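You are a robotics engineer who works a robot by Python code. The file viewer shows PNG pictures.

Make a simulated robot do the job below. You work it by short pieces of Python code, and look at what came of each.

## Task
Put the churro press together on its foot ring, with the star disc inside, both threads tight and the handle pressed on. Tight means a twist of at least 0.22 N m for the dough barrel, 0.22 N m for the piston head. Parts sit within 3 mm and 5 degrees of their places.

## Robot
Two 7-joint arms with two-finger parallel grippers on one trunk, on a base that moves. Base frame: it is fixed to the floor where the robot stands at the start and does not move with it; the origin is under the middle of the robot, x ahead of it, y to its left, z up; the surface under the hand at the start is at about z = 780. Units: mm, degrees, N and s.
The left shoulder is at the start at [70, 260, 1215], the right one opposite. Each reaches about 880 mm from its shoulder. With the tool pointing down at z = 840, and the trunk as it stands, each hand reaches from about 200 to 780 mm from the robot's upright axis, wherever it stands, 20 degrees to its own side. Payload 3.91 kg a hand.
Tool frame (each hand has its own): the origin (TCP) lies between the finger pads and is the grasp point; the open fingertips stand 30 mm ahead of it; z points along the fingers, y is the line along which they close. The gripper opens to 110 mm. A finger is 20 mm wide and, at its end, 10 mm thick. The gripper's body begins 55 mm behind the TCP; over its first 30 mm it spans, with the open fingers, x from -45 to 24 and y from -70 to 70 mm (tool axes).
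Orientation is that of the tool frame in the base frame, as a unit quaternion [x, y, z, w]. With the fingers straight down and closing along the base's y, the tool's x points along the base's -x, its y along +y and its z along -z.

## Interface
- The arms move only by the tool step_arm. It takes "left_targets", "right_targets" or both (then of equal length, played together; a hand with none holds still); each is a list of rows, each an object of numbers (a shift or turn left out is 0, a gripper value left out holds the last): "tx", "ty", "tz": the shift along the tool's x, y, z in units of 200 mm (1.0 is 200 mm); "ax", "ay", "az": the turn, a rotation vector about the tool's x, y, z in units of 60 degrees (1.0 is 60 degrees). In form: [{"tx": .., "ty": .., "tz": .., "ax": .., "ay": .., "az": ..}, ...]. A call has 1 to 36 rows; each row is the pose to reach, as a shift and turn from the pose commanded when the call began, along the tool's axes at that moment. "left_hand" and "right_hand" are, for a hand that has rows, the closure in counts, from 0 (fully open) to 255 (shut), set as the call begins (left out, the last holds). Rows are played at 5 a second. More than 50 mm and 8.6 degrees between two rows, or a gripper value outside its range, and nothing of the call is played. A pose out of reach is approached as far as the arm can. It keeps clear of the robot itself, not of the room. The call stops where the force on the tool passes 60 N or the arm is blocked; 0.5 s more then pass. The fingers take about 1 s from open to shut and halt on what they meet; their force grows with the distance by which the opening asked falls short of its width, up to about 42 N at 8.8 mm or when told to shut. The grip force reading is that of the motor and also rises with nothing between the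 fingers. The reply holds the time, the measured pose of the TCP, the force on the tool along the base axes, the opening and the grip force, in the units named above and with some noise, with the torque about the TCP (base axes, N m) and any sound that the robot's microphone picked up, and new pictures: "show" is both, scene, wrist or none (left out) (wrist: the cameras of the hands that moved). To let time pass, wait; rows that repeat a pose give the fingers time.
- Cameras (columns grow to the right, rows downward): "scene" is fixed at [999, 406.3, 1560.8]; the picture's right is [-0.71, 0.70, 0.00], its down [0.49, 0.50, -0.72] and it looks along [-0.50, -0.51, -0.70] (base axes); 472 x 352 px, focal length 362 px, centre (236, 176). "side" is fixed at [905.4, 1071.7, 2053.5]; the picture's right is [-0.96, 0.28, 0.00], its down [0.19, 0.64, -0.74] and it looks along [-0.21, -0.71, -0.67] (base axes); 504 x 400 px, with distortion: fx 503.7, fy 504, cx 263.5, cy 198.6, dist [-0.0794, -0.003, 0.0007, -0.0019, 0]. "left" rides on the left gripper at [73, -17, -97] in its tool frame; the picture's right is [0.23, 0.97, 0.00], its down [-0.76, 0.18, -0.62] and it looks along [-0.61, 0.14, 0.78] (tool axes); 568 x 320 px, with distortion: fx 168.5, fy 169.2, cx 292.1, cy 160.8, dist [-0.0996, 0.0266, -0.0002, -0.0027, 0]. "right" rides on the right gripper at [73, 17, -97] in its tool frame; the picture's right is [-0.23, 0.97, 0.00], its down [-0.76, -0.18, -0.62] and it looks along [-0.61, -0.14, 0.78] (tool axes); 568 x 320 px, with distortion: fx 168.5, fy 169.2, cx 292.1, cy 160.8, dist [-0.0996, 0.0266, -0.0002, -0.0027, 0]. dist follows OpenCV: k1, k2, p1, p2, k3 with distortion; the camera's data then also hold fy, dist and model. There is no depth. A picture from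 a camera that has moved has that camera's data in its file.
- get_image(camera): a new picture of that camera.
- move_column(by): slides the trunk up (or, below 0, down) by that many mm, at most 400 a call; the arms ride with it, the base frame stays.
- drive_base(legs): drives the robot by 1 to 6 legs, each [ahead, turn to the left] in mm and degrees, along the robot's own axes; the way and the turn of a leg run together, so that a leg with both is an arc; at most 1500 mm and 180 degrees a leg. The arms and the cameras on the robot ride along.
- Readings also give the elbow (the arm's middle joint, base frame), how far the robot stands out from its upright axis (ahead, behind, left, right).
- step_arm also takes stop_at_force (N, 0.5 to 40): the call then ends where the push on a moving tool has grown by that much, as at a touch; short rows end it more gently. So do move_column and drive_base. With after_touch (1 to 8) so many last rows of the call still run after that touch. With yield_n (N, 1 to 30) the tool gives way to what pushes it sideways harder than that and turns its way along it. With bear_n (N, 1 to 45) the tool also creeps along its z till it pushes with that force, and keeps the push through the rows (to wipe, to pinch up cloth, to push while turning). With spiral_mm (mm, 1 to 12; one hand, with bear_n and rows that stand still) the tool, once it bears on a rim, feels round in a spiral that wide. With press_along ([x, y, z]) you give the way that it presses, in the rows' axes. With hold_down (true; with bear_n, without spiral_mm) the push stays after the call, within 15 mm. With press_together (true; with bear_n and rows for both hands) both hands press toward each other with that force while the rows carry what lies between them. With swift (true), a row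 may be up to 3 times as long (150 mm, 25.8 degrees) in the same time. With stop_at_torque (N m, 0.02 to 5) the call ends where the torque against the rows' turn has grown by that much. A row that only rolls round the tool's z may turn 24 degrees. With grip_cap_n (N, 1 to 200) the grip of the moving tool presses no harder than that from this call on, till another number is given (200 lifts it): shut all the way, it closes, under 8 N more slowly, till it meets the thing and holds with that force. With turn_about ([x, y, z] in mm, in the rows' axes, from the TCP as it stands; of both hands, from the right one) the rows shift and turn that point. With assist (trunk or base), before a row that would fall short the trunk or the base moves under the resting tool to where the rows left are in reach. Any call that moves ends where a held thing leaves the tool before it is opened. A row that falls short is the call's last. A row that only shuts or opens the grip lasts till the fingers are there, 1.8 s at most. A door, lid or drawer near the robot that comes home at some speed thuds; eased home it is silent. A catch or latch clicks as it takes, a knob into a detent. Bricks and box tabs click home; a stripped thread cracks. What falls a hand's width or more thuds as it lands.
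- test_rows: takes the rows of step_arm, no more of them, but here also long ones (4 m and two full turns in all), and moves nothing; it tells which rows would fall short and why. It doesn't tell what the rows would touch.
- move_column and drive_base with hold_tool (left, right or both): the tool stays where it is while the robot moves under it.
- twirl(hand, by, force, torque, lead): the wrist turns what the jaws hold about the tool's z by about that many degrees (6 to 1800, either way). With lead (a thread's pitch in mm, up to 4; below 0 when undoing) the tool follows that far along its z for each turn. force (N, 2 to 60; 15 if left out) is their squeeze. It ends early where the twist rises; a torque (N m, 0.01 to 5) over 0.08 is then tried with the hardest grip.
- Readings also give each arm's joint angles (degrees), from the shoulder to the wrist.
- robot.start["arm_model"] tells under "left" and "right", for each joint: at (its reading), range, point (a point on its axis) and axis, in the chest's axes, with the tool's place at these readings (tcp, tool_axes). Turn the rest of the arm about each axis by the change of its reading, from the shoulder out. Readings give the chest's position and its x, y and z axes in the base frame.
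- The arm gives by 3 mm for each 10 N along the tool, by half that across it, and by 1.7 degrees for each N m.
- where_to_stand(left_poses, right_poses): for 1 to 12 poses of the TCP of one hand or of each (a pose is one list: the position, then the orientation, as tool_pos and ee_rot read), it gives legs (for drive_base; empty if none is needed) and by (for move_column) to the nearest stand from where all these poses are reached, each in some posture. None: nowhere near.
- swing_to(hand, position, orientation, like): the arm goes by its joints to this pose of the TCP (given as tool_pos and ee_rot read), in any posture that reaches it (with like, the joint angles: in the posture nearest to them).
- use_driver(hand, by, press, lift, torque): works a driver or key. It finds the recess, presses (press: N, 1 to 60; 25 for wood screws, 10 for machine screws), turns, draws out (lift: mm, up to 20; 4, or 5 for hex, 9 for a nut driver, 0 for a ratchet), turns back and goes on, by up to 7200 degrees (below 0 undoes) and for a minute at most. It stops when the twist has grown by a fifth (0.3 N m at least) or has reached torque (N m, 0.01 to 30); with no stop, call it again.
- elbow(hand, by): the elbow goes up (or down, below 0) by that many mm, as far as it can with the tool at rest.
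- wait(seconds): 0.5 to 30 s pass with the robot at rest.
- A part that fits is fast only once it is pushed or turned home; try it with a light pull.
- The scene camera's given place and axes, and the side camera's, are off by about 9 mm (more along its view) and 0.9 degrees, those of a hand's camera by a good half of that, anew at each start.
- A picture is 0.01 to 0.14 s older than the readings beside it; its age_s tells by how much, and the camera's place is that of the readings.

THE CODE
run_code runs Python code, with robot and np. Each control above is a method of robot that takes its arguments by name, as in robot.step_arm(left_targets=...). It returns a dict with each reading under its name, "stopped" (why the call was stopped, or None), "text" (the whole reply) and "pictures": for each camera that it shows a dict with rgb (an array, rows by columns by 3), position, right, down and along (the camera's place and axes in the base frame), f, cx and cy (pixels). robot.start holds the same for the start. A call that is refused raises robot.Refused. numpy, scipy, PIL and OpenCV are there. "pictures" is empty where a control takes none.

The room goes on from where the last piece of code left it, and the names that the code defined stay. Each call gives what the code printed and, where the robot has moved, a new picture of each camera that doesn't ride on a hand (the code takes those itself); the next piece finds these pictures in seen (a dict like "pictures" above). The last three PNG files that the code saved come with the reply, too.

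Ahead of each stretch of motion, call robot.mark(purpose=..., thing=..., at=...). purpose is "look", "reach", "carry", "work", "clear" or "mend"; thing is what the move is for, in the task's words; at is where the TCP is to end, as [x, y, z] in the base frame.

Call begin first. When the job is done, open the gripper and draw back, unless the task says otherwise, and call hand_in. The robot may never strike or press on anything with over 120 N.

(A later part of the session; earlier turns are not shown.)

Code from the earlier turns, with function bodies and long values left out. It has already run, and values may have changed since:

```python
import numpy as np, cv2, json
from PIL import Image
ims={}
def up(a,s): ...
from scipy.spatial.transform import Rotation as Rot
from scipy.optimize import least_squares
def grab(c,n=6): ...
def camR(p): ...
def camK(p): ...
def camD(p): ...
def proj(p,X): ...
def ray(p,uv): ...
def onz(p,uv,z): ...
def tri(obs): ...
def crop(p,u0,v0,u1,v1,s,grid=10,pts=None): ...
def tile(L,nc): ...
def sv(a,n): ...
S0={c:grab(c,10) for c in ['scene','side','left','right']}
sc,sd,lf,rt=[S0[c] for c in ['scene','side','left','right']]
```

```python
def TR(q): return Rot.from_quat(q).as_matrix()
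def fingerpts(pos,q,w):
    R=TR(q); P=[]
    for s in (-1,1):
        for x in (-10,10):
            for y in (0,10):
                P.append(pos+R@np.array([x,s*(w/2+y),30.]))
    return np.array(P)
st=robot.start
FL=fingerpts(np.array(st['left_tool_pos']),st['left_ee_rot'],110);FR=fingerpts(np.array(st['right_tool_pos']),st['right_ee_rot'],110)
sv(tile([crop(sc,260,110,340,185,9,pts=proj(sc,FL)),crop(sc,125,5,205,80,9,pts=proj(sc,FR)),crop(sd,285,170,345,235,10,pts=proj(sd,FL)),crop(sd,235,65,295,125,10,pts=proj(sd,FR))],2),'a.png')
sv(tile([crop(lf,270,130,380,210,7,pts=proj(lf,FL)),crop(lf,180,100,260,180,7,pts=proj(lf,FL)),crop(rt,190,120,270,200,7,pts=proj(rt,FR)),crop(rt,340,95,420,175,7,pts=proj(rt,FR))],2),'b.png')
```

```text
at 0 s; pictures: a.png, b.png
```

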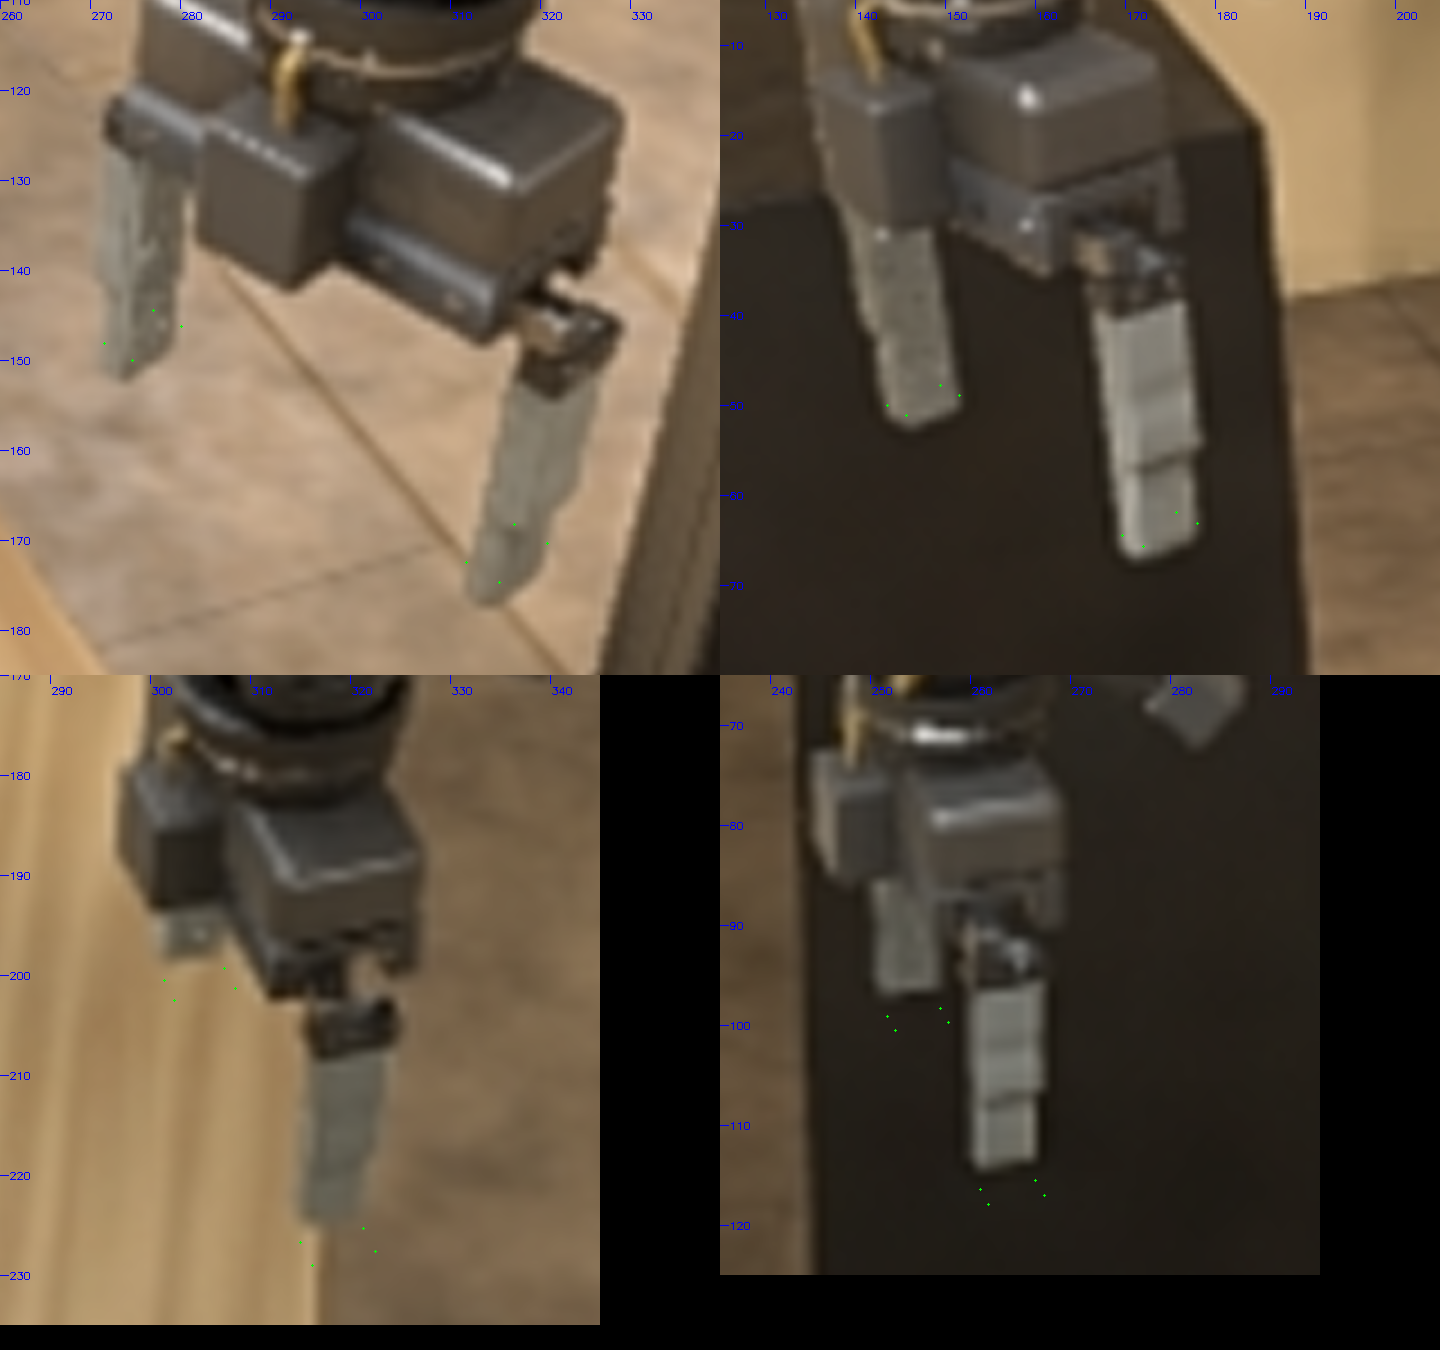

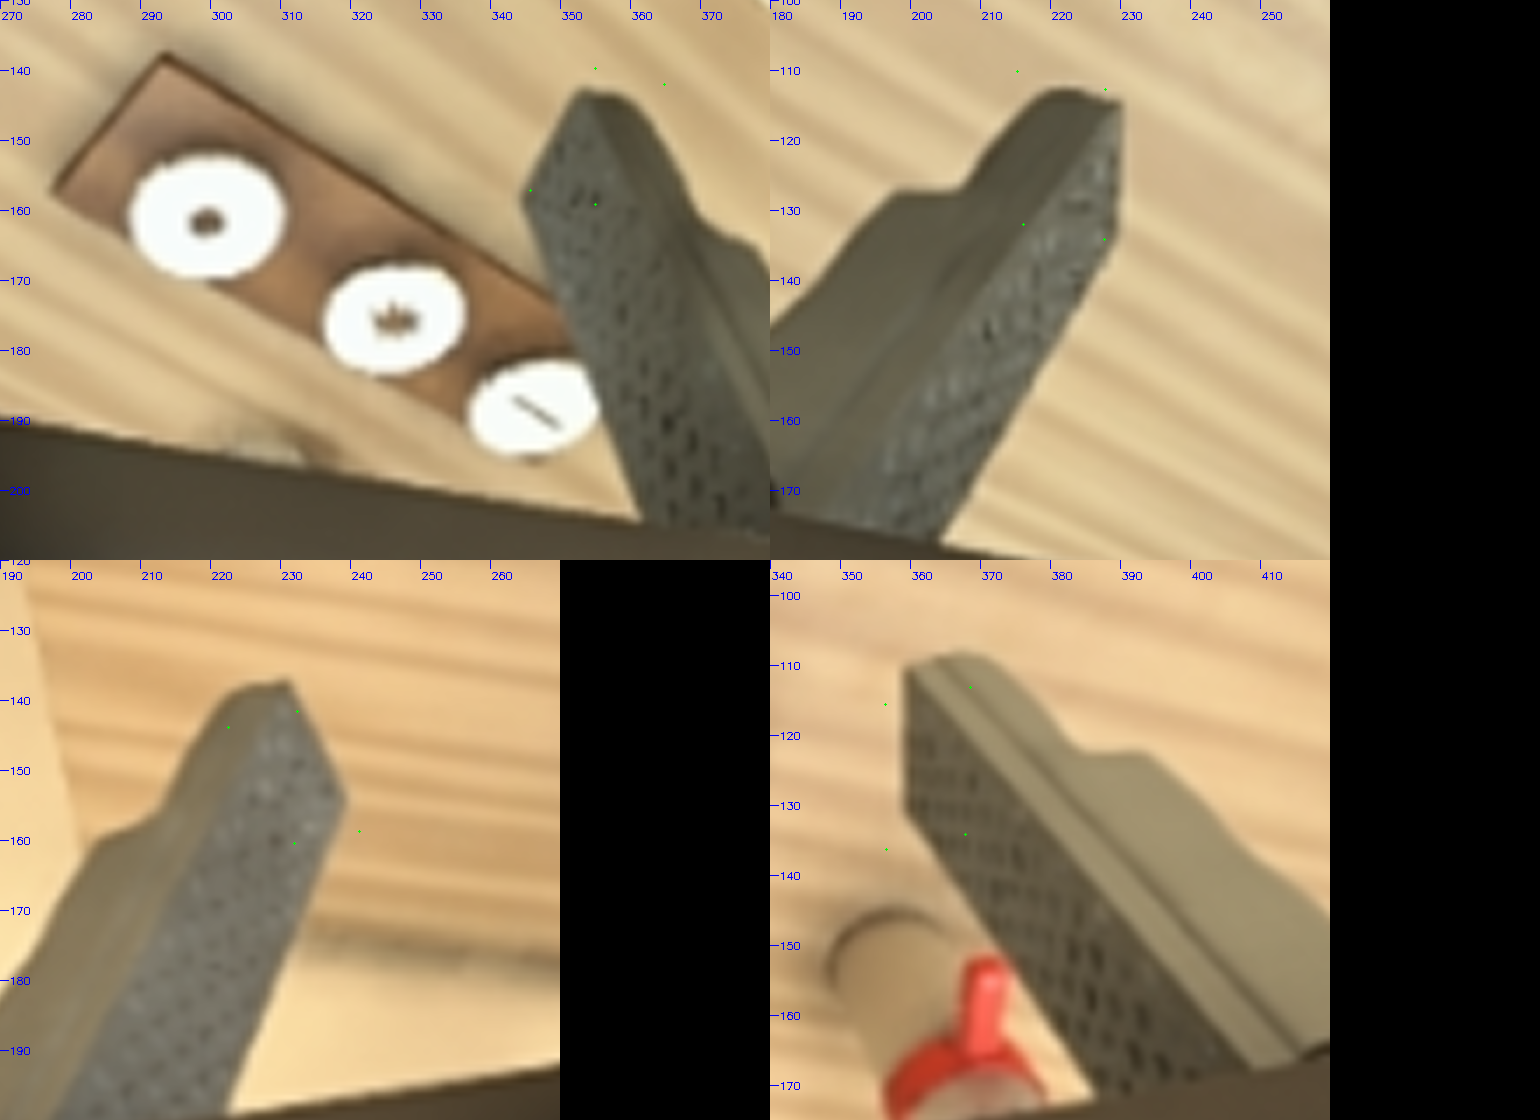

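```python
CAL={c:np.zeros(6) for c in ['scene','side','left','right']}
def cor(p,c,cal=None):
    v=CAL[c] if cal is None else cal
    R=camR(p); q=dict(p); q['position']=np.array(p['position'],float)+R.T@v[:3]
    R2=Rot.from_rotvec(np.radians(v[3:])).as_matrix()@R
    q['right'],q['down'],q['along']=R2; return q
PL=np.array(st['left_tool_pos']);PR=np.array(st['right_tool_pos']);RL=TR(st['left_ee_rot']);RR=TR(st['right_ee_rot'])
def L_(x,y,z): return PL+RL@np.array([x,y,z])
def R_(x,y,z): return PR+RR@np.array([x,y,z])
# hand-camera poses relative to tool (nominal) from picture data
for c,P,R in (('left',PL,RL),('right',PR,RR)):
    p=S0[c]; print(c,R.T@(p['position']-P),(camR(p)@R).round(4))
NOM={'left':(np.array([73,-17,-97.]),camR(lf)@RL),'right':(np.array([73,17,-97.]),camR(rt)@RR)}
def toolcam(c):
    p=dict(S0[c]); p['position']=NOM[c][0]; p['right'],p['down'],p['along']=NOM[c][1]; return p
known=[('left',toolcam('left'),[10,55,30],(353.0,142.3),.5),('left',toolcam('left'),[-10,55,30],(344.2,158.3),.5),('left',toolcam('left'),[10,-55,30],(230.4,114.3),.5),('left',toolcam('left'),[-10,-55,30],(229.8,133.3),.5),
('right',toolcam('right'),[10,-55,30],(231.3,136.8),.5),('right',toolcam('right'),[-10,-55,30],(239.6,154.2),.5),('right',toolcam('right'),[10,55,30],(359,110.2),.5),('right',toolcam('right'),[-10,55,30],(359,131.3),.5),
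('scene',sc,L_(-10,-55,30),(274.3,152.3),.8),('scene',sc,L_(-10,64,30),(314.5,177.5),.8),('scene',sc,R_(-10,-55,30),(145.8,52.6),.7),('scene',sc,R_(10,-55,30),(151.7,50.3),.7),('scene',sc,R_(-10,64,30),(171.5,67.2),.8),('scene',sc,R_(10,64,30),(178,65),.8),
('side',sd,R_(-10,-55,30),(250.8,97.1),.7),('side',sd,R_(10,-55,30),(257,96.3),.7),('side',sd,R_(-10,64,30),(260.7,114.5),.8),('side',sd,R_(10,64,30),(266.5,113.6),.8),('side',sd,L_(-10,-55,30),(301.2,198.6),.7),('side',sd,L_(10,-55,30),(307.3,197.6),.7),('side',sd,L_(-10,64,30),(315.2,225.3),.8),('side',sd,L_(10,64,30),(321.3,223.8),.8)]
pts={'round':[('scene',sc,(259.7,268.4)),('side',sd,(262.8,277.9)),('right',rt,(494.4,86.7)),('left',lf,(299.4,161.7))],
'star':[('scene',sc,(277.9,300.1)),('side',sd,(261.4,300.8)),('right',rt,(525.7,89.7)),('left',lf,(326.3,175.8))],
'slit':[('scene',sc,(295.5,335.2)),('side',sd,(257.7,323.9)),('right',rt,(556.5,94.4)),('left',lf,(346.6,188.9))],
'ring':[('scene',sc,(141.5,133.1)),('side',sd,(241.8,153.9)),('right',rt,(247.2,98.5))],
'handle':[('scene',sc,(148.5,175.2)),('side',sd,(227.3,187.9)),('right',rt,(329.6,122.3)),('left',lf,(107.7,127.3))],
'barrel':[('scene',sc,(112.4,184.8)),('side',sd,(191.4,185.3))],
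'rod':[('scene',sc,(233.3,301.5)),('side',sd,(217,277)),('right',rt,(559.5,159.3))],
'rodbase':[('scene',sc,(233.3,329.5)),('side',sd,(219.4,301.2)),('right',rt,(501.5,137.5))],
'bc1':[('scene',sc,(238.5,263)),('side',sd,(252.8,270)),('right',rt,(463,95.3)),('left',lf,(277,157.5))],
'bc2':[('scene',sc,(264,253.3)),('side',sd,(275.5,271.3)),('right',rt,(484.5,67)),('left',lf,(293.3,138.2))],
'bh_near':[('scene',sc,(140.3,184.3)),('side',sd,(212.3,191.2)),('right',rt,(370.7,153))],
'bh_far':[('scene',sc,(89.7,209.5)),('side',sd,(172.5,196.8))],
'h_near':[('scene',sc,(162.8,170.9)),('side',sd,(240,188.2)),('right',rt,(330,104.5)),('left',lf,(105.7,107.5))],
'h_far':[('scene',sc,(133.7,182.3)),('side',sd,(214.7,190.3)),('right',rt,(328,135.5)),('left',lf,(115.5,141))],
}
cams=['scene','side','left','right']
def BA(known,pts,verbose=True):
    names=list(pts)
    x0=np.r_[np.concatenate([CAL[c] for c in cams]),np.concatenate([tri([(cor(o[1],o[0]),o[2]) for o in pts[n]])[0] for n in names])]
    def res(x,show=False):
        cal={c:x[6*i:6*i+6] for i,c in enumerate(cams)}; r=[]
        for c in cams:
            s=np.array([5,5,8,.6,.6,.6]) if c in('scene','side') else np.array([3,3,4,.4,.4,.4])
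            r+=list(cal[c]/s)
        for c,p,X,uv,s in known:
            e=proj(cor(p,c,cal[c]),X)[0]-uv; r+=list(e/s)
            if show: print(c,np.round(X),e.round(1))
        for i,n in enumerate(names):
            X=x[24+3*i:27+3*i]; es=[]
            for o in pts[n]:
                e=proj(cor(o[1],o[0],cal[o[0]]),X)[0]-o[2]; r+=list(e/(o[3] if len(o)>3 else 0.5)); es.append(e.round(1).tolist())
            if show: print(n,X.round(1),es)
        return np.array(r)
    s=least_squares(res,x0,loss='soft_l1',f_scale=1.5)
    if verbose: res(s.x,True)
    for i,c in enumerate(cams): CAL[c]=s.x[6*i:6*i+6]; print(c,CAL[c].round(2))
    return {n:s.x[24+3*i:27+3*i] for i,n in enumerate(names)}
P3=BA(known,pts)
```

```text
left [ 72.5 -17.3 -96.8] [[ 0.228   0.9736 -0.001 ]
 [-0.7613  0.1777 -0.6236]
 [-0.607   0.143   0.7817]]
right [ 75.96784803  16.15196785 -98.9       ] [[-2.293e-01  9.734e-01  5.000e-04]
 [-7.615e-01 -1.791e-01 -6.229e-01]
 [-6.062e-01 -1.432e-01  7.823e-01]]
left [10 55 30] [-0.  -0.4]
left [-10  55  30] [-0.2  0.4]
left [ 10 -55  30] [ 0.1 -0.5]
left [-10 -55  30] [0.  1.2]
right [ 10 -55  30] [-0.2  0. ]
right [-10 -55  30] [0.6 0.6]
right [10 55 30] [-0.1 -0.5]
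right [-10  55  30] [-0.2  0. ]
scene [ 464.   -2. 1000.] [0.3 0.2]
scene [ 464.  116. 1000.] [ 0.6 -0.2]
scene [ 497. -461. 1106.] [-0.2  0.1]
scene [ 477. -461. 1106.] [-0.1  0.2]
scene [ 497. -342. 1106.] [0.2 0. ]
scene [ 477. -342. 1106.] [-0.3 -0.3]
side [ 497. -461. 1106.] [0.5 0.1]
side [ 477. -461. 1106.] [-0.3  0. ]
side [ 497. -342. 1106.] [-0.  -0.1]
side [ 477. -342. 1106.] [-0.3 -0.1]
side [ 464.   -2. 1000.] [0.6 0.2]
side [ 444.   -2. 1000.] [ 0.5 -0.1]
side [ 464.  116. 1000.] [ 0.3 -0.5]
side [ 444.  116. 1000.] [ 0.5 -0.4]
round [626.2 111.6 805.5] [[-0.2, 0.0], [-0.1, 0.0], [0.1, -0.1], [0.1, -0.1]]
star [655.2 194.2 804.7] [[-0.0, -0.1], [-0.1, 0.0], [-0.0, 0.0], [0.2, -0.1]]
slit [688.5 270.1 805.6] [[-0.2, 0.0], [-0.1, -0.1], [-0.0, -0.1], [0.3, 0.0]]
ring [ 524.2 -534.4  801.1] [[0.2, 0.0], [-0.1, 0.0], [-0.1, 0.1]]
handle [ 633.  -334.4  811.6] [[-0.2, -0.3], [-0.1, -0.2], [0.1, -0.2], [0.2, -0.0]]
barrel [ 773.4 -248.2  930.9] [[0.0, 0.0], [0.0, -0.1]]
rod [778.6 180.6 947.8] [[0.3, 0.1], [0.2, -0.1], [-0.1, 0.4]]
rodbase [780.5 181.7 835.9] [[0.0, -0.0], [-0.1, 0.0], [0.0, -0.1]]
bc1 [642.6  56.9 785.8] [[-0.2, -0.1], [0.3, 0.2], [0.0, 0.1], [0.0, -0.0]]
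bc2 [576.5  82.5 785.7] [[0.0, 0.1], [-0.6, 0.2], [0.3, -0.0], [-0.3, -0.3]]
bh_near [ 704.5 -245.7  886.8] [[-0.1, -0.2], [-0.1, 0.2], [0.0, -0.1]]
bh_far [ 843.  -252.6  892. ] [[-0.0, -0.0], [-0.0, 0.0]]
h_near [ 587.1 -326.9  803.5] [[-0.1, -0.1], [-0.4, 0.1], [0.2, 0.1], [-0.0, -0.3]]
h_far [ 678.9 -342.9  803.4] [[0.4, 0.7], [0.3, 0.0], [-0.3, -0.0], [-0.3, 0.5]]
scene [ 1.47 -1.19  4.77 -0.31  0.02  0.28]
side [ 2.5  -1.17 -4.85  0.44  0.03 -0.4 ]
left [-0.15  0.8  -4.26 -0.41 -0.03  0.91]
right [-3.59  3.3   1.21 -0.21 -0.6  -0.06]
at 0 s; pictures: none, as the robot has not moved
```

```python
for i in range(3):
    r=robot.get_image(camera='right'); print(r.keys(), r['text']); print(r['pictures']['right']['position'])
for i in range(3):
    r=robot.get_image(camera='left');print(r['pictures']['left']['position'])
print({k:(v['position'] if 'position' in v else None) for k,v in robot.start['pictures'].items()})
print([m for m in dir(robot) if not m.startswith('_')])
print(robot.test_rows(right_targets=[{'tz':0.1}]))
```

```text
dict_keys(['stopped', 'text', 'taken', 'pictures']) taken
[ 410.8 -389.9 1234.8]
dict_keys(['stopped', 'text', 'taken', 'pictures']) taken
[ 410.8 -389.9 1234.8]
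dict_keys(['stopped', 'text', 'taken', 'pictures']) taken
[ 410.8 -389.9 1234.8]
[ 381.5   35.2 1126.9]
[ 381.5   35.2 1126.9]
[ 381.5   35.2 1126.9]
{'scene': array([ 999. ,  406.3, 1560.8]), 'right': array([ 410.8, -389.9, 1234.8]), 'left': array([ 381.5,   35.2, 1126.9]), 'side': array([ 905.4, 1071.7, 2053.5])}
['Refused', 'start']
{'stopped': None, 'text': 'every row is in reach', 'every row is in reach': '', 'pictures': {}}
at 0 s; pictures: scene, side
```

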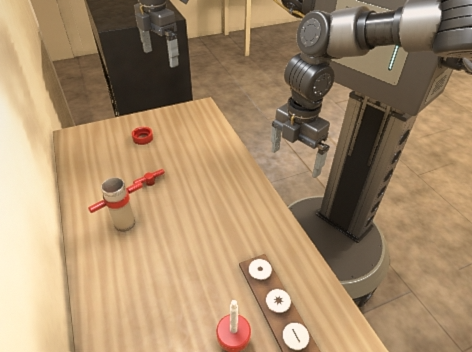

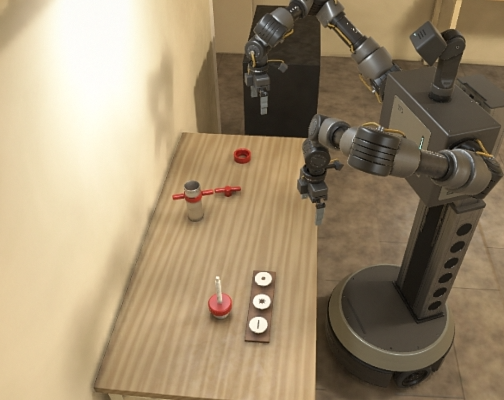

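```python
C={c:cor(S0[c],c) for c in cams}
print('table corners')
for n,o in {'FR':[('scene',(211.5,97.2))],'BR':[('scene',(53,131)),('side',(182.5,132.5))],'front':[('scene',(387,351)),('side',(315.5,399)),('side',(317,230)),('left',(218,0)),('left',(430,179))],'BL':[('side',(94.5,388))]}.items():
    for c,uv in o: print(n,c,onz(C[c],[uv],780).round(0))
def circ(c,r,z,n=48):
    a=np.linspace(0,2*np.pi,n,endpoint=False); return np.c_[c[0]+r*np.cos(a),c[1]+r*np.sin(a),np.full(n,z)]
ring=np.vstack([circ(P3['ring'],35,801),circ(P3['ring'],28,801),circ(P3['ring'],35,780)])
bar=np.vstack([circ(P3['barrel'],28,931),circ(P3['barrel'],28,780)])
disc=circ(P3['star'],27,805)
head=np.vstack([circ(P3['rodbase'],35,836),circ(P3['rodbase'],35,814),circ(P3['rodbase'],24,780)])
hd=np.vstack([circ(P3['handle'],13,811.6,24),circ(P3['handle'],13,780,24)])
M=np.vstack([ring,bar,disc,head,hd])
sv(tile([crop(sc,80,160,180,240,7,pts=proj(C['scene'],M)),crop(sc,110,110,180,160,10,pts=proj(C['scene'],M)),crop(sd,160,165,260,230,7,pts=proj(C['side'],M)),crop(rt,220,70,290,130,9,pts=proj(C['right'],M))],2),'a.png')
sv(tile([crop(sc,205,275,305,352,7,pts=proj(C['scene'],M)),crop(sd,195,260,295,350,7,pts=proj(C['side'],M)),crop(rt,465,65,568,165,7,pts=proj(C['right'],M)),crop(lf,280,140,360,205,8,pts=proj(C['left'],M))],2),'b.png')
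```

```text
table corners
FR scene [[ 177. -566.  780.]]
BR scene [[ 730. -791.  780.]]
BR side [[ 728. -790.  780.]]
front scene [[568. 419. 780.]]
front side [[603. 524. 780.]]
front side [[376. -57. 780.]]
front left [[362. -94. 780.]]
front left [[612. 529. 780.]]
BL side [[1165.  326.  780.]]
at 0 s; pictures: a.png, b.png
```

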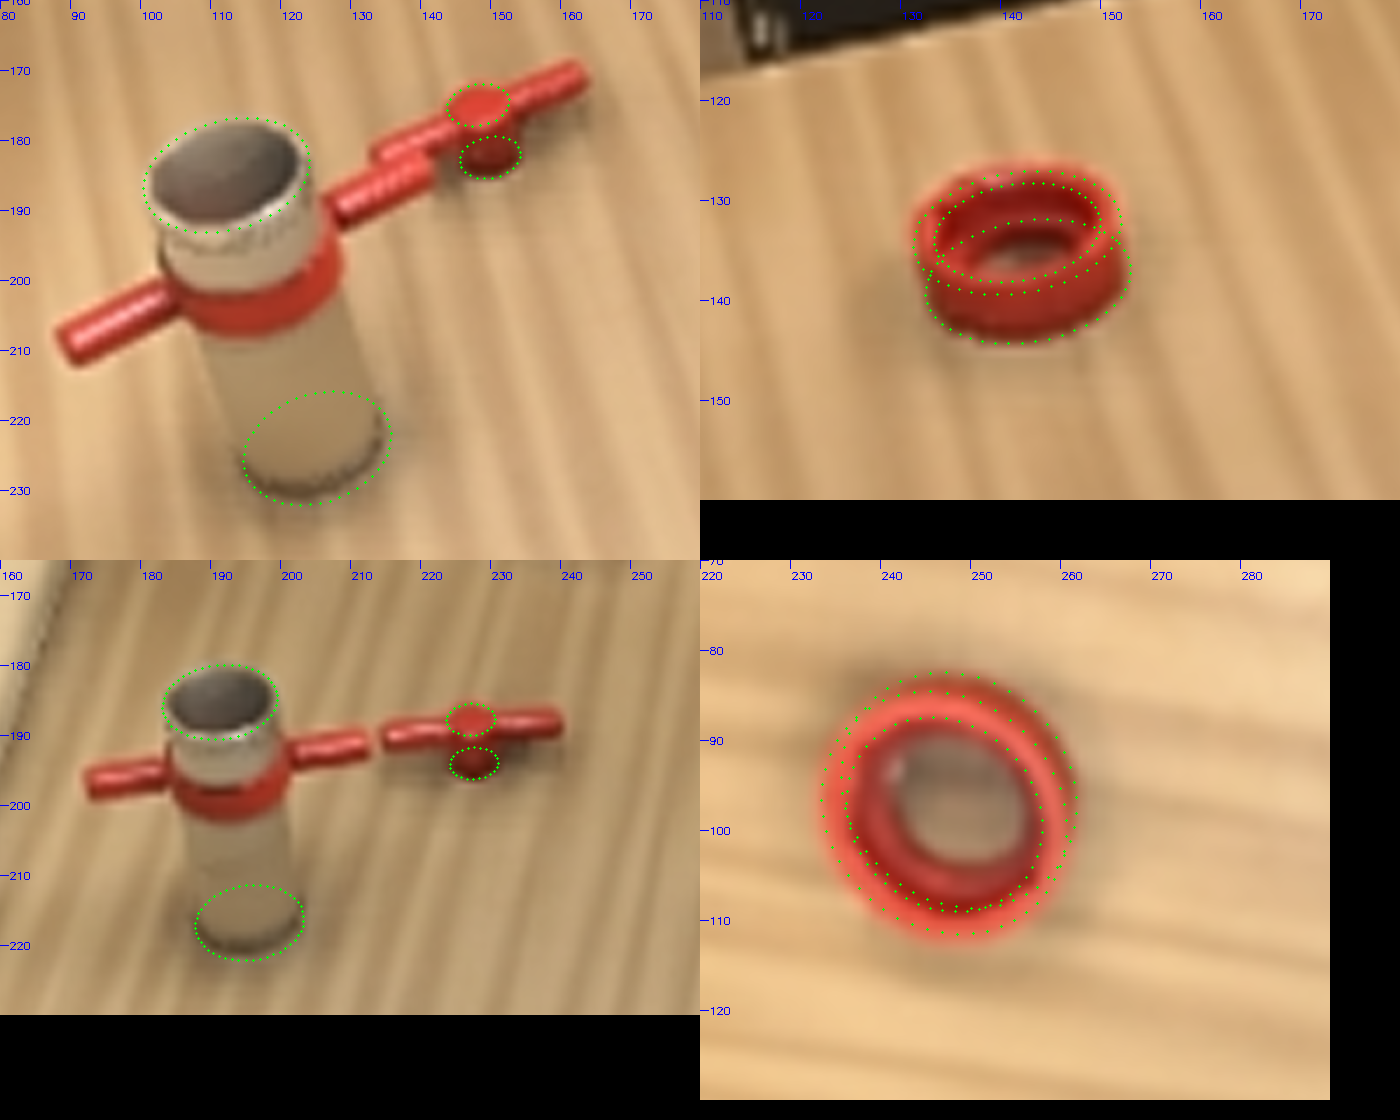

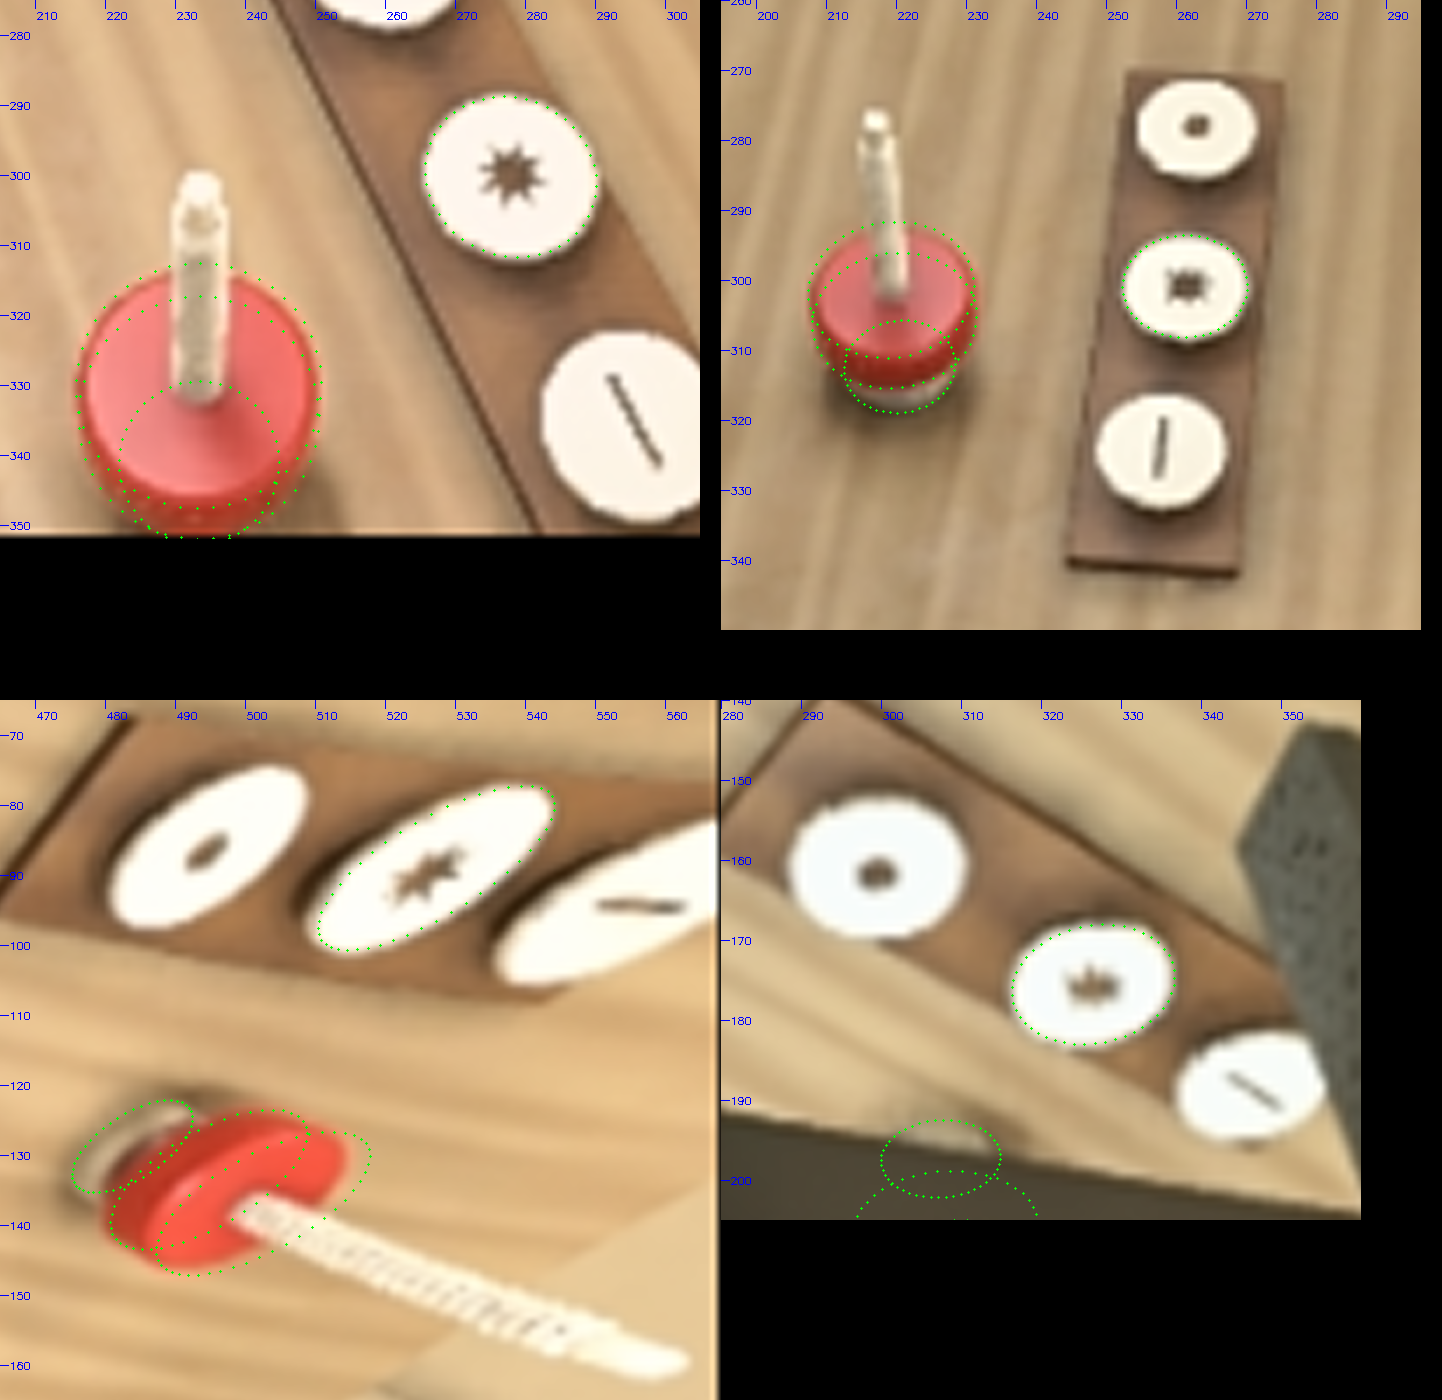

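```python
AM=robot.start['arm_model']
def rotm(a,t):
    a=np.array(a)/np.linalg.norm(a); K=np.array([[0,-a[2],a[1]],[a[2],0,-a[0]],[-a[1],a[0],0]]); return np.eye(3)+np.sin(t)*K+(1-np.cos(t))*K@K
def FK(h,q,full=False):
    m=AM[h]; R=np.eye(3); t=np.zeros(3); P=[];A=[]
    for i in range(7):
        p=np.array(m['point'][i]);a=np.array(m['axis'][i])
        P.append(R@p+t);A.append(R@a)
        Ri=rotm(a,np.radians(q[i]-m['at'][i])); t=R@(p-Ri@p)+t; R=R@Ri
    pos=R@np.array(m['tcp'])+t; Rt=R@np.array(m['tool_axes']).T
    return (pos,Rt,np.array(P),np.array(A)) if full else (pos,Rt)
def IK(h,pos,Rt,q0,it=80,center=True):
    rng=np.array(AM[h]['range']); q=np.array(q0,float); mid=rng.mean(1); hw=(rng[:,1]-rng[:,0])/2
    for k in range(it):
        p,R,P,A=FK(h,q,True); e=np.r_[(pos-p)/300,Rot.from_matrix(Rt@R.T).as_rotvec()]
        J=np.vstack([np.cross(A,p-P).T/300,A.T])
        Ji=J.T@np.linalg.inv(J@J.T+1e-3*np.eye(6)); dq=Ji@e
        if center and k<it-10:
            g=-((q-mid)/hw)**5*0.15; dq+=(np.eye(7)-np.linalg.pinv(J)@J)@g
        m=np.abs(dq).max()
        if m>0.3: dq*=0.3/m
        q=np.clip(q+np.degrees(dq),rng[:,0],rng[:,1])
    p,R=FK(h,q); err=np.linalg.norm(p-pos)+np.degrees(np.linalg.norm(Rot.from_matrix(Rt@R.T).as_rotvec()))
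    return q,err,np.minimum(q-rng[:,0],rng[:,1]-q)
def Rz(d): return rotm([0,0,1],np.radians(d))
RD=np.diag([-1.,1,-1])
def down(yaw): return Rz(yaw)@RD
def tilt(az,th,camup=True):
    # tool z points along azimuth az, th deg below the horizontal
    z=np.array([np.cos(np.radians(az))*np.cos(np.radians(th)),np.sin(np.radians(az))*np.cos(np.radians(th)),-np.sin(np.radians(th))])
    y=np.array([-np.sin(np.radians(az)),np.cos(np.radians(az)),0.])*(-1 if camup else 1)
    return np.c_[np.cross(y,z),y,z]
def tochest(stand,pos,R,zc=1214):
    Rb=Rz(stand[2]); return Rb.T@(np.array(pos,float)-np.array([stand[0],stand[1],zc])),Rb.T@R
print(tilt(0,25).round(2))
qL=np.array(st['left_joint angles']);qR=np.array(st['right_joint angles'])
T={'disc':[655,194,832],'ring':[524,-534,835],'barrel':[773,-248,935],'barrelon':[524,-534,945],'head':[780,181,900],'headon':[524,-534,1075],'handle':[633,-334,815],'handleon':[524,-534,1125]}
for stand in [(202,-74,-40),(149,-166,-21.5),(190,-130,-30),(200,-100,-50)]:
    print(stand)
    for h,q0 in (('left',qL),('right',qR)):
        for n,p in T.items():
            if h=='right' and n in('disc','head'): continue
            pp,RR_=tochest(stand,p,down(stand[2])); q,e,m=IK(h,pp,RR_,q0)
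            print('  ',h,n,pp.round(0),q.round(0),round(e,1),m[:6].min().round(0))
```

```text
[[ 0.42  0.    0.91]
 [ 0.   -1.    0.  ]
 [ 0.91 -0.   -0.42]]
(202, -74, -40)
   left disc [ 175.  496. -382.] [  83.  102. -120.  137.  -62.  -25. -172.] 70.2 7.0
   left ring [ 542. -145. -379.] [  93.  -23. -147.   47.  -42.   38. -172.] 125.0 0.0
   left barrel [ 549.  234. -279.] [ 120.   13. -147.  100.  -30.   22. -172.] 80.2 0.0
   left barrelon [ 542. -145. -269.] [ 109.  -23. -139.   56.  -43.   44. -171.] 87.0 0.0
   left head [ 279.  567. -314.] [  84.   96.  -96.  120.  -80.   -5. -172.] 74.7 4.0
   left headon [ 542. -145. -139.] [ 126.  -23. -141.   60.  -31.   59. -161.] 73.4 0.0
   left handle [ 497.   78. -399.] [ 102.   -4. -144.   94.  -35.    8. -172.] 1.8 3.0
   left handleon [ 542. -145.  -89.] [ 132.  -23. -144.   59.  -22.   65. -156.] 72.1 0.0
   right ring [ 542. -145. -379.] [-66. 147.  48.  99. -47.   4. 172.] 217.3 0.0
   right barrel [ 549.  234. -279.] [-66. 147.  81.  97. -77.   2. 172.] 526.5 0.0
   right barrelon [ 542. -145. -269.] [-66. 147.  60. 100. -62.  12. 171.] 141.8 0.0
   right headon [ 542. -145. -139.] [-65. 147.  74.  97. -79.  22. 167.] 108.6 0.0
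   right handle [ 497.   78. -399.] [-66. 147.  68. 109. -68.  -8. 172.] 424.1 0.0
   right handleon [ 542. -145.  -89.] [-60. 147.  73.  95. -81.  28. 165.] 112.4 0.0
(149, -166, -21.5)
   left disc [ 339.  520. -382.] [ 106.   78. -137.  114.  -60.   -9. -172.] 66.4 10.0
   left ring [ 484. -205. -379.] [  91.  -23. -136.   48.  -53.   30. -172.] 178.7 0.0
   left barrel [ 611.  152. -279.] [ 116.   -0. -147.   82.  -26.   34. -172.] 85.4 0.0
   left barrelon [ 484. -205. -269.] [ 108.  -23. -130.   57.  -51.   38. -168.] 140.3 0.0
   left head [ 460.  554. -314.] [ 129.   51. -147.   92.  -44.   33. -172.] 264.5 0.0
   left headon [ 484. -205. -139.] [ 129.  -23. -133.   61.  -36.   56. -157.] 121.4 0.0
   left handle [ 512.   21. -399.] [ 100.  -11. -142.   84.  -37.   14. -172.] 0.7 5.0
   left handleon [ 484. -205.  -89.] [ 135.  -23. -136.   61.  -26.   63. -151.] 117.7 0.0
   right ring [ 484. -205. -379.] [-66. 147.  43. 110. -45.  -2. 172.] 145.0 0.0
   right barrel [ 611.  152. -279.] [-66. 147.  76.  87. -71.   7. 172.] 474.5 0.0
   right barrelon [ 484. -205. -269.] [-66. 147.  57. 114. -61.   7. 172.] 57.6 0.0
   right headon [ 484. -205. -139.] [-58. 147.  67. 113. -72.  23. 172.] 27.2 0.0
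   right handle [ 512.   21. -399.] [-66. 147.  65. 106. -63.  -6. 172.] 374.6 0.0
   right handleon [ 484. -205.  -89.] [-52. 147.  67. 111. -74.  30. 171.] 31.4 0.0
(190, -130, -30)
   left disc [ 241.  513. -382.] [  74.   93. -106.  128.  -64.  -18. -172.] 68.3 16.0
   left ring [ 491. -183. -379.] [  92.  -23. -136.   51.  -51.   29. -172.] 145.7 0.0
   left barrel [ 564.  189. -279.] [ 119.    7. -147.   95.  -29.   25. -172.] 68.3 0.0
   left barrelon [ 491. -183. -269.] [ 109.  -23. -129.   59.  -51.   37. -169.] 108.5 0.0
   left head [ 355.  564. -314.] [ 115.   83. -129.  109.  -76.   -2. -172.] 73.8 8.0
   left headon [ 491. -183. -139.] [ 129.  -23. -132.   64.  -37.   55. -159.] 93.1 0.0
   left handle [ 486.   45. -399.] [  99.   -5. -137.   93.  -42.    7. -172.] 1.0 10.0
   left handleon [ 491. -183.  -89.] [ 135.  -23. -135.   63.  -29.   62. -154.] 90.9 0.0
   right ring [ 491. -183. -379.] [-66. 147.  46. 109. -47.  -2. 172.] 166.0 0.0
   right barrel [ 564.  189. -279.] [-66. 147.  79.  95. -75.   4. 172.] 487.8 0.0
   right barrelon [ 491. -183. -269.] [-66. 147.  59. 112. -62.   8. 172.] 81.3 0.0
   right headon [ 491. -183. -139.] [-61. 147.  71. 111. -75.  22. 172.] 45.1 0.0
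   right handle [ 486.   45. -399.] [-66. 147.  66. 111. -67.  -9. 172.] 390.1 0.0
   right handleon [ 491. -183.  -89.] [-54. 147.  71. 108. -76.  29. 171.] 49.8 0.0
(200, -100, -50)
   left disc [  67.  538. -382.] [  88.  127. -123.  133.  -63.  -22. -172.] 98.2 11.0
   left ring [ 541.  -31. -379.] [ 100.  -18. -144.   72.  -36.   25. -172.] 0.3 3.0
   left barrel [ 482.  344. -279.] [ 124.   34. -147.  113.  -41.   12. -172.] 80.0 0.0
   left barrelon [ 541.  -31. -269.] [ 113.  -14. -135.   79.  -42.   30. -172.] 0.1 9.0
   left head [ 158.  625. -314.] [  26.  117.  -76.  121.  -38.    1. -172.] 90.9 23.0
   left headon [ 541.  -31. -139.] [ 129.  -14. -135.   81.  -39.   45. -170.] 0.0 9.0
   left handle [ 458.  181. -399.] [ 104.   10. -147.  109.  -33.   -3. -172.] 16.7 0.0
   left handleon [541. -31. -89.] [ 135.  -15. -138.   79.  -34.   53. -168.] 0.0 8.0
   right ring [ 541.  -31. -379.] [-66. 147.  61. 101. -58.  -1. 172.] 319.9 0.0
   right barrel [ 482.  344. -279.] [-66. 147.  84. 107. -81.   1. 172.] 614.3 0.0
   right barrelon [ 541.  -31. -269.] [-66. 147.  70. 100. -68.   9. 172.] 250.5 0.0
   right headon [ 541.  -31. -139.] [-66. 147.  81.  95. -81.  20. 172.] 214.5 0.0
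   right handle [ 458.  181. -399.] [-66. 147.  72. 115. -75.  -9. 172.] 512.3 0.0
   right handleon [541. -31. -89.] [-64. 147.  82.  93. -83.  25. 172.] 214.3 0.0
at 0 s; pictures: none, as the robot has not moved
```

```python
import time
def FKb(h,Q):
    m=AM[h]; n=len(Q); R=np.tile(np.eye(3),(n,1,1)); t=np.zeros((n,3)); P=[];A=[]
    for i in range(7):
        p=np.array(m['point'][i]);a=np.array(m['axis'][i]); a=a/np.linalg.norm(a)
        P.append(R@p+t);A.append(R@a)
        K=np.array([[0,-a[2],a[1]],[a[2],0,-a[0]],[-a[1],a[0],0]]); th=np.radians(Q[:,i]-m['at'][i])[:,None,None]
        Ri=np.eye(3)+np.sin(th)*K+(1-np.cos(th))*(K@K)
        t=np.einsum('nij,nj->ni',R,p-Ri@p)+t; R=R@Ri
    return R@np.array(m['tcp'])+t,R@np.array(m['tool_axes']).T,np.stack(P,1),np.stack(A,1)
def IKm(h,pos,Rt,n=60,free7=False,seed=0,Q0=None,it=90):
    rng=np.array(AM[h]['range'],float).copy()
    if free7: rng[6]=[-1000,1000]
    rs=np.random.RandomState(seed); Q=rs.uniform(np.maximum(rng[:,0],-170),np.minimum(rng[:,1],170),(n,7)) if Q0 is None else np.array(Q0,float).reshape(-1,7)
    mid=rng.mean(1)
    for k in range(it):
        p,R,P,A=FKb(h,Q); e=np.c_[(pos-p)/300,Rot.from_matrix(Rt@R.transpose(0,2,1)).as_rotvec()]
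        J=np.concatenate([np.cross(A,p[:,None]-P)/300,A],2).transpose(0,2,1)
        Ji=J.transpose(0,2,1)@np.linalg.inv(J@J.transpose(0,2,1)+2e-4*np.eye(6)); dq=np.einsum('nij,nj->ni',Ji,e)
        if k<it-12:
            g=0.25*(np.exp(-(Q-rng[:,0])/10)-np.exp(-(rng[:,1]-Q)/10)); dq+=np.einsum('nij,nj->ni',np.eye(7)-Ji@J,g)
        m=np.abs(dq).max(1,keepdims=True); dq*=np.minimum(1,0.3/np.maximum(m,1e-9))
        Q=np.clip(Q+np.degrees(dq),rng[:,0],rng[:,1])
    p,R,P,A=FKb(h,Q); err=np.linalg.norm(p-pos,axis=1)+np.degrees(np.linalg.norm(Rot.from_matrix(Rt@R.transpose(0,2,1)).as_rotvec(),axis=1))
    mg=np.minimum(Q-rng[:,0],rng[:,1]-Q).min(1); ok=np.where(err<1)[0]; ok=ok[np.argsort(-mg[ok])]
    out=[]
    for i in ok:
        q=Q[i].copy(); q[6]=(q[6]+180)%360-180
        if all(np.abs(q-o[0])[:6].max()>35 for o in out): out.append((q,mg[i],P[i,3]))
    return out
t=time.time()
for z in (-380,-140):
    print('z',z)
    for x in (300,400,500,600,700):
        row=[]
        for y in (-150,-100,-50,0,100,250,400,550,700):
            o=IKm('left',np.array([x,y,z]),down(0),n=24,free7=True,it=60); row.append('%3d'%o[0][1] if o else '  .')
        print(x,' '.join(row))
print(time.time()-t)
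```

```text
z -380
300   .   0   6  11  11   2   9  26  26
400   .   4  11  18  23  20  19  25  24
500   .   3  11  18  24  23  21  25  21
600   .   .   2  10  23  23  22  21   .
700   .   .   .   .  13  24  25   .   .
z -140
300   .   6  13  13   0   .   .  18  34
400   0   8  15  22  18  10  16  29  33
500   .   4  12  19  25  19  12  27  20
600   .   .   2  11  20  17  17  16  11
700   .   .   .   2   6   .   5   .   .
7.5892393589019775
at 0 s; pictures: none, as the robot has not moved
```

```python
for n,a,b in [('colFR',(317,215),(394,283)),('colFL',(358,242),(418,323)),('cab1',(185,18.5),(320,66)),('cab2',(99,33),(243,63)),('chestFLlow',(408,116),(428,206))]:
    print(n,*tri([(C['scene'],a),(C['side'],b)]))
def arc(d,phi,s=(-4.5,2.4,0)):
    ch=d*np.sinc(np.radians(phi)/2/np.pi); a=np.radians(s[2]+phi/2); return (s[0]+ch*np.cos(a),s[1]+ch*np.sin(a),s[2]+phi)
def show(h,stand,p,R,free7=True,zc=1214,n=40):
    pp,Rc=tochest(stand,p,R,zc); o=IKm(h,pp,Rc,n=n,free7=free7)
    print('  ',h,pp.round(0),' | '.join('%s m%d el%s'%(q.round(0).astype(int),m,e.round(0).astype(int)) for q,m,e in o[:2]))
for d,phi in [(260,-55)]:
    stand=arc(d,phi); print(np.round(stand),'u',stand[0]*.929-stand[1]*.369)
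    for n,p in T.items():
        print(n,end=''); show('left',stand,p,down(stand[2]))
    for az in (20,40,60,80,100):
        R=tilt(stand[2]+az,20); p=np.array([524,-534,807])-22*np.r_[R[:2,2]/np.linalg.norm(R[:2,2]),0]
        print('hold',az,end=''); show('right',stand,p,R,free7=False,n=80)
print('disc from start',end='');show('left',(-4.5,2.4,0),T['disc'],down(68),free7=False)
```

```text
colFR [ -58.96176495 -115.92785477  241.15797043] [array([-0. , -0.6]), array([-0.2,  0.6])]
colFL [-60.98067857 105.44765257 239.8569582 ] [array([ 0. , -0.1]), array([-0. ,  0.1])]
cab1 [  85.89116831 -812.39144317  996.35394369] [array([0.6, 0.8]), array([-0.3, -0.8])]
cab2 [ 405.8160313  -936.79530068  994.3456758 ] [array([0.1, 0.1]), array([-0.1, -0.1])]
chestFLlow [ 110.62717102  153.62296712 1012.40659268] [array([-0. , -0.1]), array([-0. ,  0.1])]
[ 217. -113.  -55.] u 243.66952728658922
disc   left [  -1.  535. -382.] [-26 107 -95 132  32 -21  76] m12 el[103 631  75] | [116  71 109 132  50 -21  76] m12 el[159 628  31]
ring   left [ 521.   10. -379.] [  91   -4 -119   78  -61    7  174] m18 el[446 207  -6]
barrel   left [ 429.  378. -279.] [ 112   54 -127  121  -68    2  153] m15 el[300 553  74] | [-55 135  29 122 -49   4 155] m11 el[313 517 138]
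barrelon   left [ 521.   10. -269.] [ 107   -3 -120   87  -60   18 -179] m19 el[434 212  95]
head   left [  82.  630. -314.] [123  52 101 122  48  -1  99] m22 el[248 577 110] | [ 49 125 -96 122 -43  -1  86] m22 el[-75 589 123]
headon   left [ 521.   10. -139.] [ 124   -3 -120   89  -59   34 -178] m19 el[391 214 197]
handle   left [ 419.  214. -399.] [  90   28 -122  117  -61  -14  175] m23 el[415 417 -16]
handleon   left [521.  10. -89.] [ 130   -4 -121   86  -59   41 -179] m19 el[369 210 228]
hold 20   right [ 500.    2. -407.] [  37   15 -102  100   65  -48 -155] m17 el[ 288 -328 -303] | [ -9 -12 -26 104  10 -29 163] m9 el[  43 -168 -367]
hold 40   right [ 504.   -4. -407.] [  47   26 -106  103   36  -35 -132] m40 el[ 322 -400 -246] | [  23   24  -68  104   13  -31 -149] m23 el[ 218 -390 -324]
hold 60   right [ 510.   -9. -407.] [  51   32 -100   98   12  -12 -125] m45 el[ 329 -432 -217] | [  30   29  -64   98  -13  -12 -140] m32 el[ 253 -420 -292]
hold 80   right [ 517.  -12. -407.] [  56   31  -98   87   -3   14 -126] m45 el[ 351 -426 -193] | [  38   27  -62   85  -33   10 -144] m28 el[ 298 -410 -264]
hold 100   right [ 524.  -12. -407.] [  65   23 -108   71   -7   41 -128] m38 el[ 393 -380 -160]
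disc from start   left [ 660.  192. -382.] [  90    6 -129   49  -58   24 -152] m17 el[449 273 -23] | [  50   -5   13   50  -56 -106  119] m9 el[ 379  232 -218]
at 0 s; pictures: none, as the robot has not moved
```

```python
from scipy.spatial.transform import Slerp
from scipy.interpolate import PchipInterpolator, CubicSpline
CMD={'left':[PL.copy(),RL.copy()],'right':[PR.copy(),RR.copy()]}
LAST={}
def cnt(w): return int(round(np.clip(255*(1-w/110),0,255)))
def meas(r,h): return np.array(r[h+'_tool_pos'],float),TR(r[h+'_ee_rot'])
def yawof(R): return np.degrees(np.arctan2(-R[0,1],R[1,1]))
def mkrows(h,poses):
    p0,R0=CMD[h]; rows=[]
    for p,R in poses:
        t=R0.T@(np.array(p)-p0)/200; a=np.degrees(Rot.from_matrix(R0.T@R).as_rotvec())/60
        rows.append(dict(tx=float(t[0]),ty=float(t[1]),tz=float(t[2]),ax=float(a[0]),ay=float(a[1]),az=float(a[2])))
    return rows
def path(h,wps,n=None,vmax=42,wmax=7.8,start=None):
    # smooth path through waypoints [(pos,R)], eased at both ends
    W=[tuple(start or CMD[h])]+[(np.array(p,float),R) for p,R in wps]
    d=[max(np.linalg.norm(W[i+1][0]-W[i][0])/vmax,np.degrees(Rot.from_matrix(W[i][1].T@W[i+1][1]).magnitude())/wmax,1e-3) for i in range(len(W)-1)]
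    s=np.r_[0,np.cumsum(d)]; fp=PchipInterpolator(s,np.array([w[0] for w in W])); fr=Slerp(s,Rot.from_matrix([w[1] for w in W]))
    def gen(n):
        k=np.arange(1,n+1); v=np.minimum(1,np.minimum(k,n+1-k)/2.5); u=np.clip(np.cumsum(v)/v.sum()*s[-1],0,s[-1])
        return [(fp(x),fr(x).as_matrix()) for x in u]
    if n: return gen(n)
    n=max(2,int(np.ceil(s[-1])))
    while True:
        o=gen(n); a=[W[0]]+o
        if all(np.linalg.norm(a[i+1][0]-a[i][0])<=min(49,vmax*1.12) and np.degrees(Rot.from_matrix(a[i][1].T@a[i+1][1]).magnitude())<=8.5 for i in range(n)): return o
        n+=1
def rep(r,hs=('left','right')):
    LAST.update({k:v for k,v in r.items() if k not in('pictures','text')})
    print('t',r.get('time_s'),'stopped:',r['stopped'])
    std={'stopped','text','pictures','time_s','trunk travel left (down, up)','robot x, y, heading','stands out','chest position','chest axes'}
    for k,v in r.items():
        if k not in std and not any(k==h+'_'+e for h in('left','right') for e in('tool_pos','ee_rot','ft_force','wrist_torque','grip_width','grasp_force','joint angles','elbow')): print('   *',k,':',v)
    for h in hs:
        if h+'_tool_pos' not in r: continue
        p,R=meas(r,h); dr=np.degrees(Rot.from_matrix(R@CMD[h][1].T).as_rotvec())
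        print(' ',h,p,'yaw %.1f'%yawof(R),'z',R[:,2].round(3),'d_cmd',(p-CMD[h][0]).round(1),dr.round(1),'\n     F',r[h+'_ft_force'],'T',r[h+'_wrist_torque'],'w',r[h+'_grip_width'],'g',r[h+'_grasp_force'],'q',r[h+'_joint angles'])
def play(left=None,right=None,lw=None,rw=None,test=False,quiet=False,**kw):
    a={}
    if left is not None and right is not None:
        n=max(len(left),len(right)); left=left+[left[-1]]*(n-len(left)); right=right+[right[-1]]*(n-len(right))
    if left is not None: a['left_targets']=mkrows('left',left)
    if right is not None: a['right_targets']=mkrows('right',right)
    if test: print(robot.test_rows(**a)['text']); return
    if lw is not None: a['left_hand']=cnt(lw)
    if rw is not None: a['right_hand']=cnt(rw)
    r=robot.step_arm(**a,**kw)
    hs=[h for h,x in(('left',left),('right',right)) if x is not None]
    for h,x in(('left',left),('right',right)):
        if x is not None: CMD[h]=[np.array(x[-1][0],float),x[-1][1].copy()]
    if not quiet: rep(r,hs)
    else: LAST.update(r)
    if r['stopped']:
        for h in hs: CMD[h]=list(meas(r,h))
    return r
disc0=P3['star'].copy()
pl=path('left',[([disc0[0],disc0[1],875],down(68.4))])
print(len(pl)); play(left=pl,test=True)
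robot.mark(purpose='reach',thing='star disc',at=[655,194,832])
r=play(left=pl,lw=76)
print(r['text'])
A1=grab('left',6); print(A1['position'], meas(r,'left')[0]+meas(r,'left')[1]@NOM['left'][0])
c=cor(A1,'left')
sv(up(A1['rgb'],2),'a.png')
u,v=proj(c,disc0)[0]
sv(crop(A1,u-70,v-50,u+70,v+50,9,pts=proj(c,circ(disc0,26.5,805))),'b.png')
```

```text
10
every row is in reach
t 2.5 stopped: None
   * left joints allow a turn about the tool's z of : [30.0, -340.0]
  left [654.2 195.6 872.2] yaw 68.2 z [-0.006  0.001 -1.   ] d_cmd [-1.   1.4 -2.8] [ 0.1  0.3 -0.2] 
     F [-0.2, -0.1, 0.4] T [-0.05, 0.0, -0.01] w 76.1 g 0.0 q [93.8, 8.5, -125.4, 55.0, -62.6, 22.6, -151.1]
time_s: 2.5
left_tool_pos: [654.2, 195.6, 872.2]
left_ee_rot: [-0.561, 0.828, 0.002, -0.002]
left_ft_force: [-0.2, -0.1, 0.4]
left_wrist_torque: [-0.05, 0.0, -0.01]
left_grip_width: 76.1
left_grasp_force: 0.0
left_joint angles: [93.8, 8.5, -125.4, 55.0, -62.6, 22.6, -151.1]
left_elbow: [444.5, 290.3, 1220.5]
right_tool_pos: [487.0, -406.3, 1135.6]
right_ee_rot: [-0.001, 1.0, 0.0, 0.0]
right_ft_force: [0.0, -0.7, -0.3]
right_wrist_torque: [-0.02, 0.02, 0.0]
right_grip_width: 109.8
right_grasp_force: 0.1
right_joint angles: [-35.9, 137.4, 38.0, 104.4, -71.3, 33.1, 139.6]
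right_elbow: [261.3, -503.5, 1438.2]
left joints allow a turn about the tool's z of: [30.0, -340.0]
trunk travel left (down, up): [-725.0, 215.0]
robot x, y, heading: [-4.5, 2.4, 0.0]
stands out: [715.0, 284.0, 375.0, 587.0]
chest position: [-0.2, 0.6, 1214.1]
chest axes: [[1.0, 0.0, -0.0002], [0.0, 1.0, 0.0004], [0.0002, -0.0004, 1.0]]
[643.  120.5 970.4] [643.46242986 121.39620679 969.18196564]
at 3 s; pictures: scene, side, a.png, b.png
```

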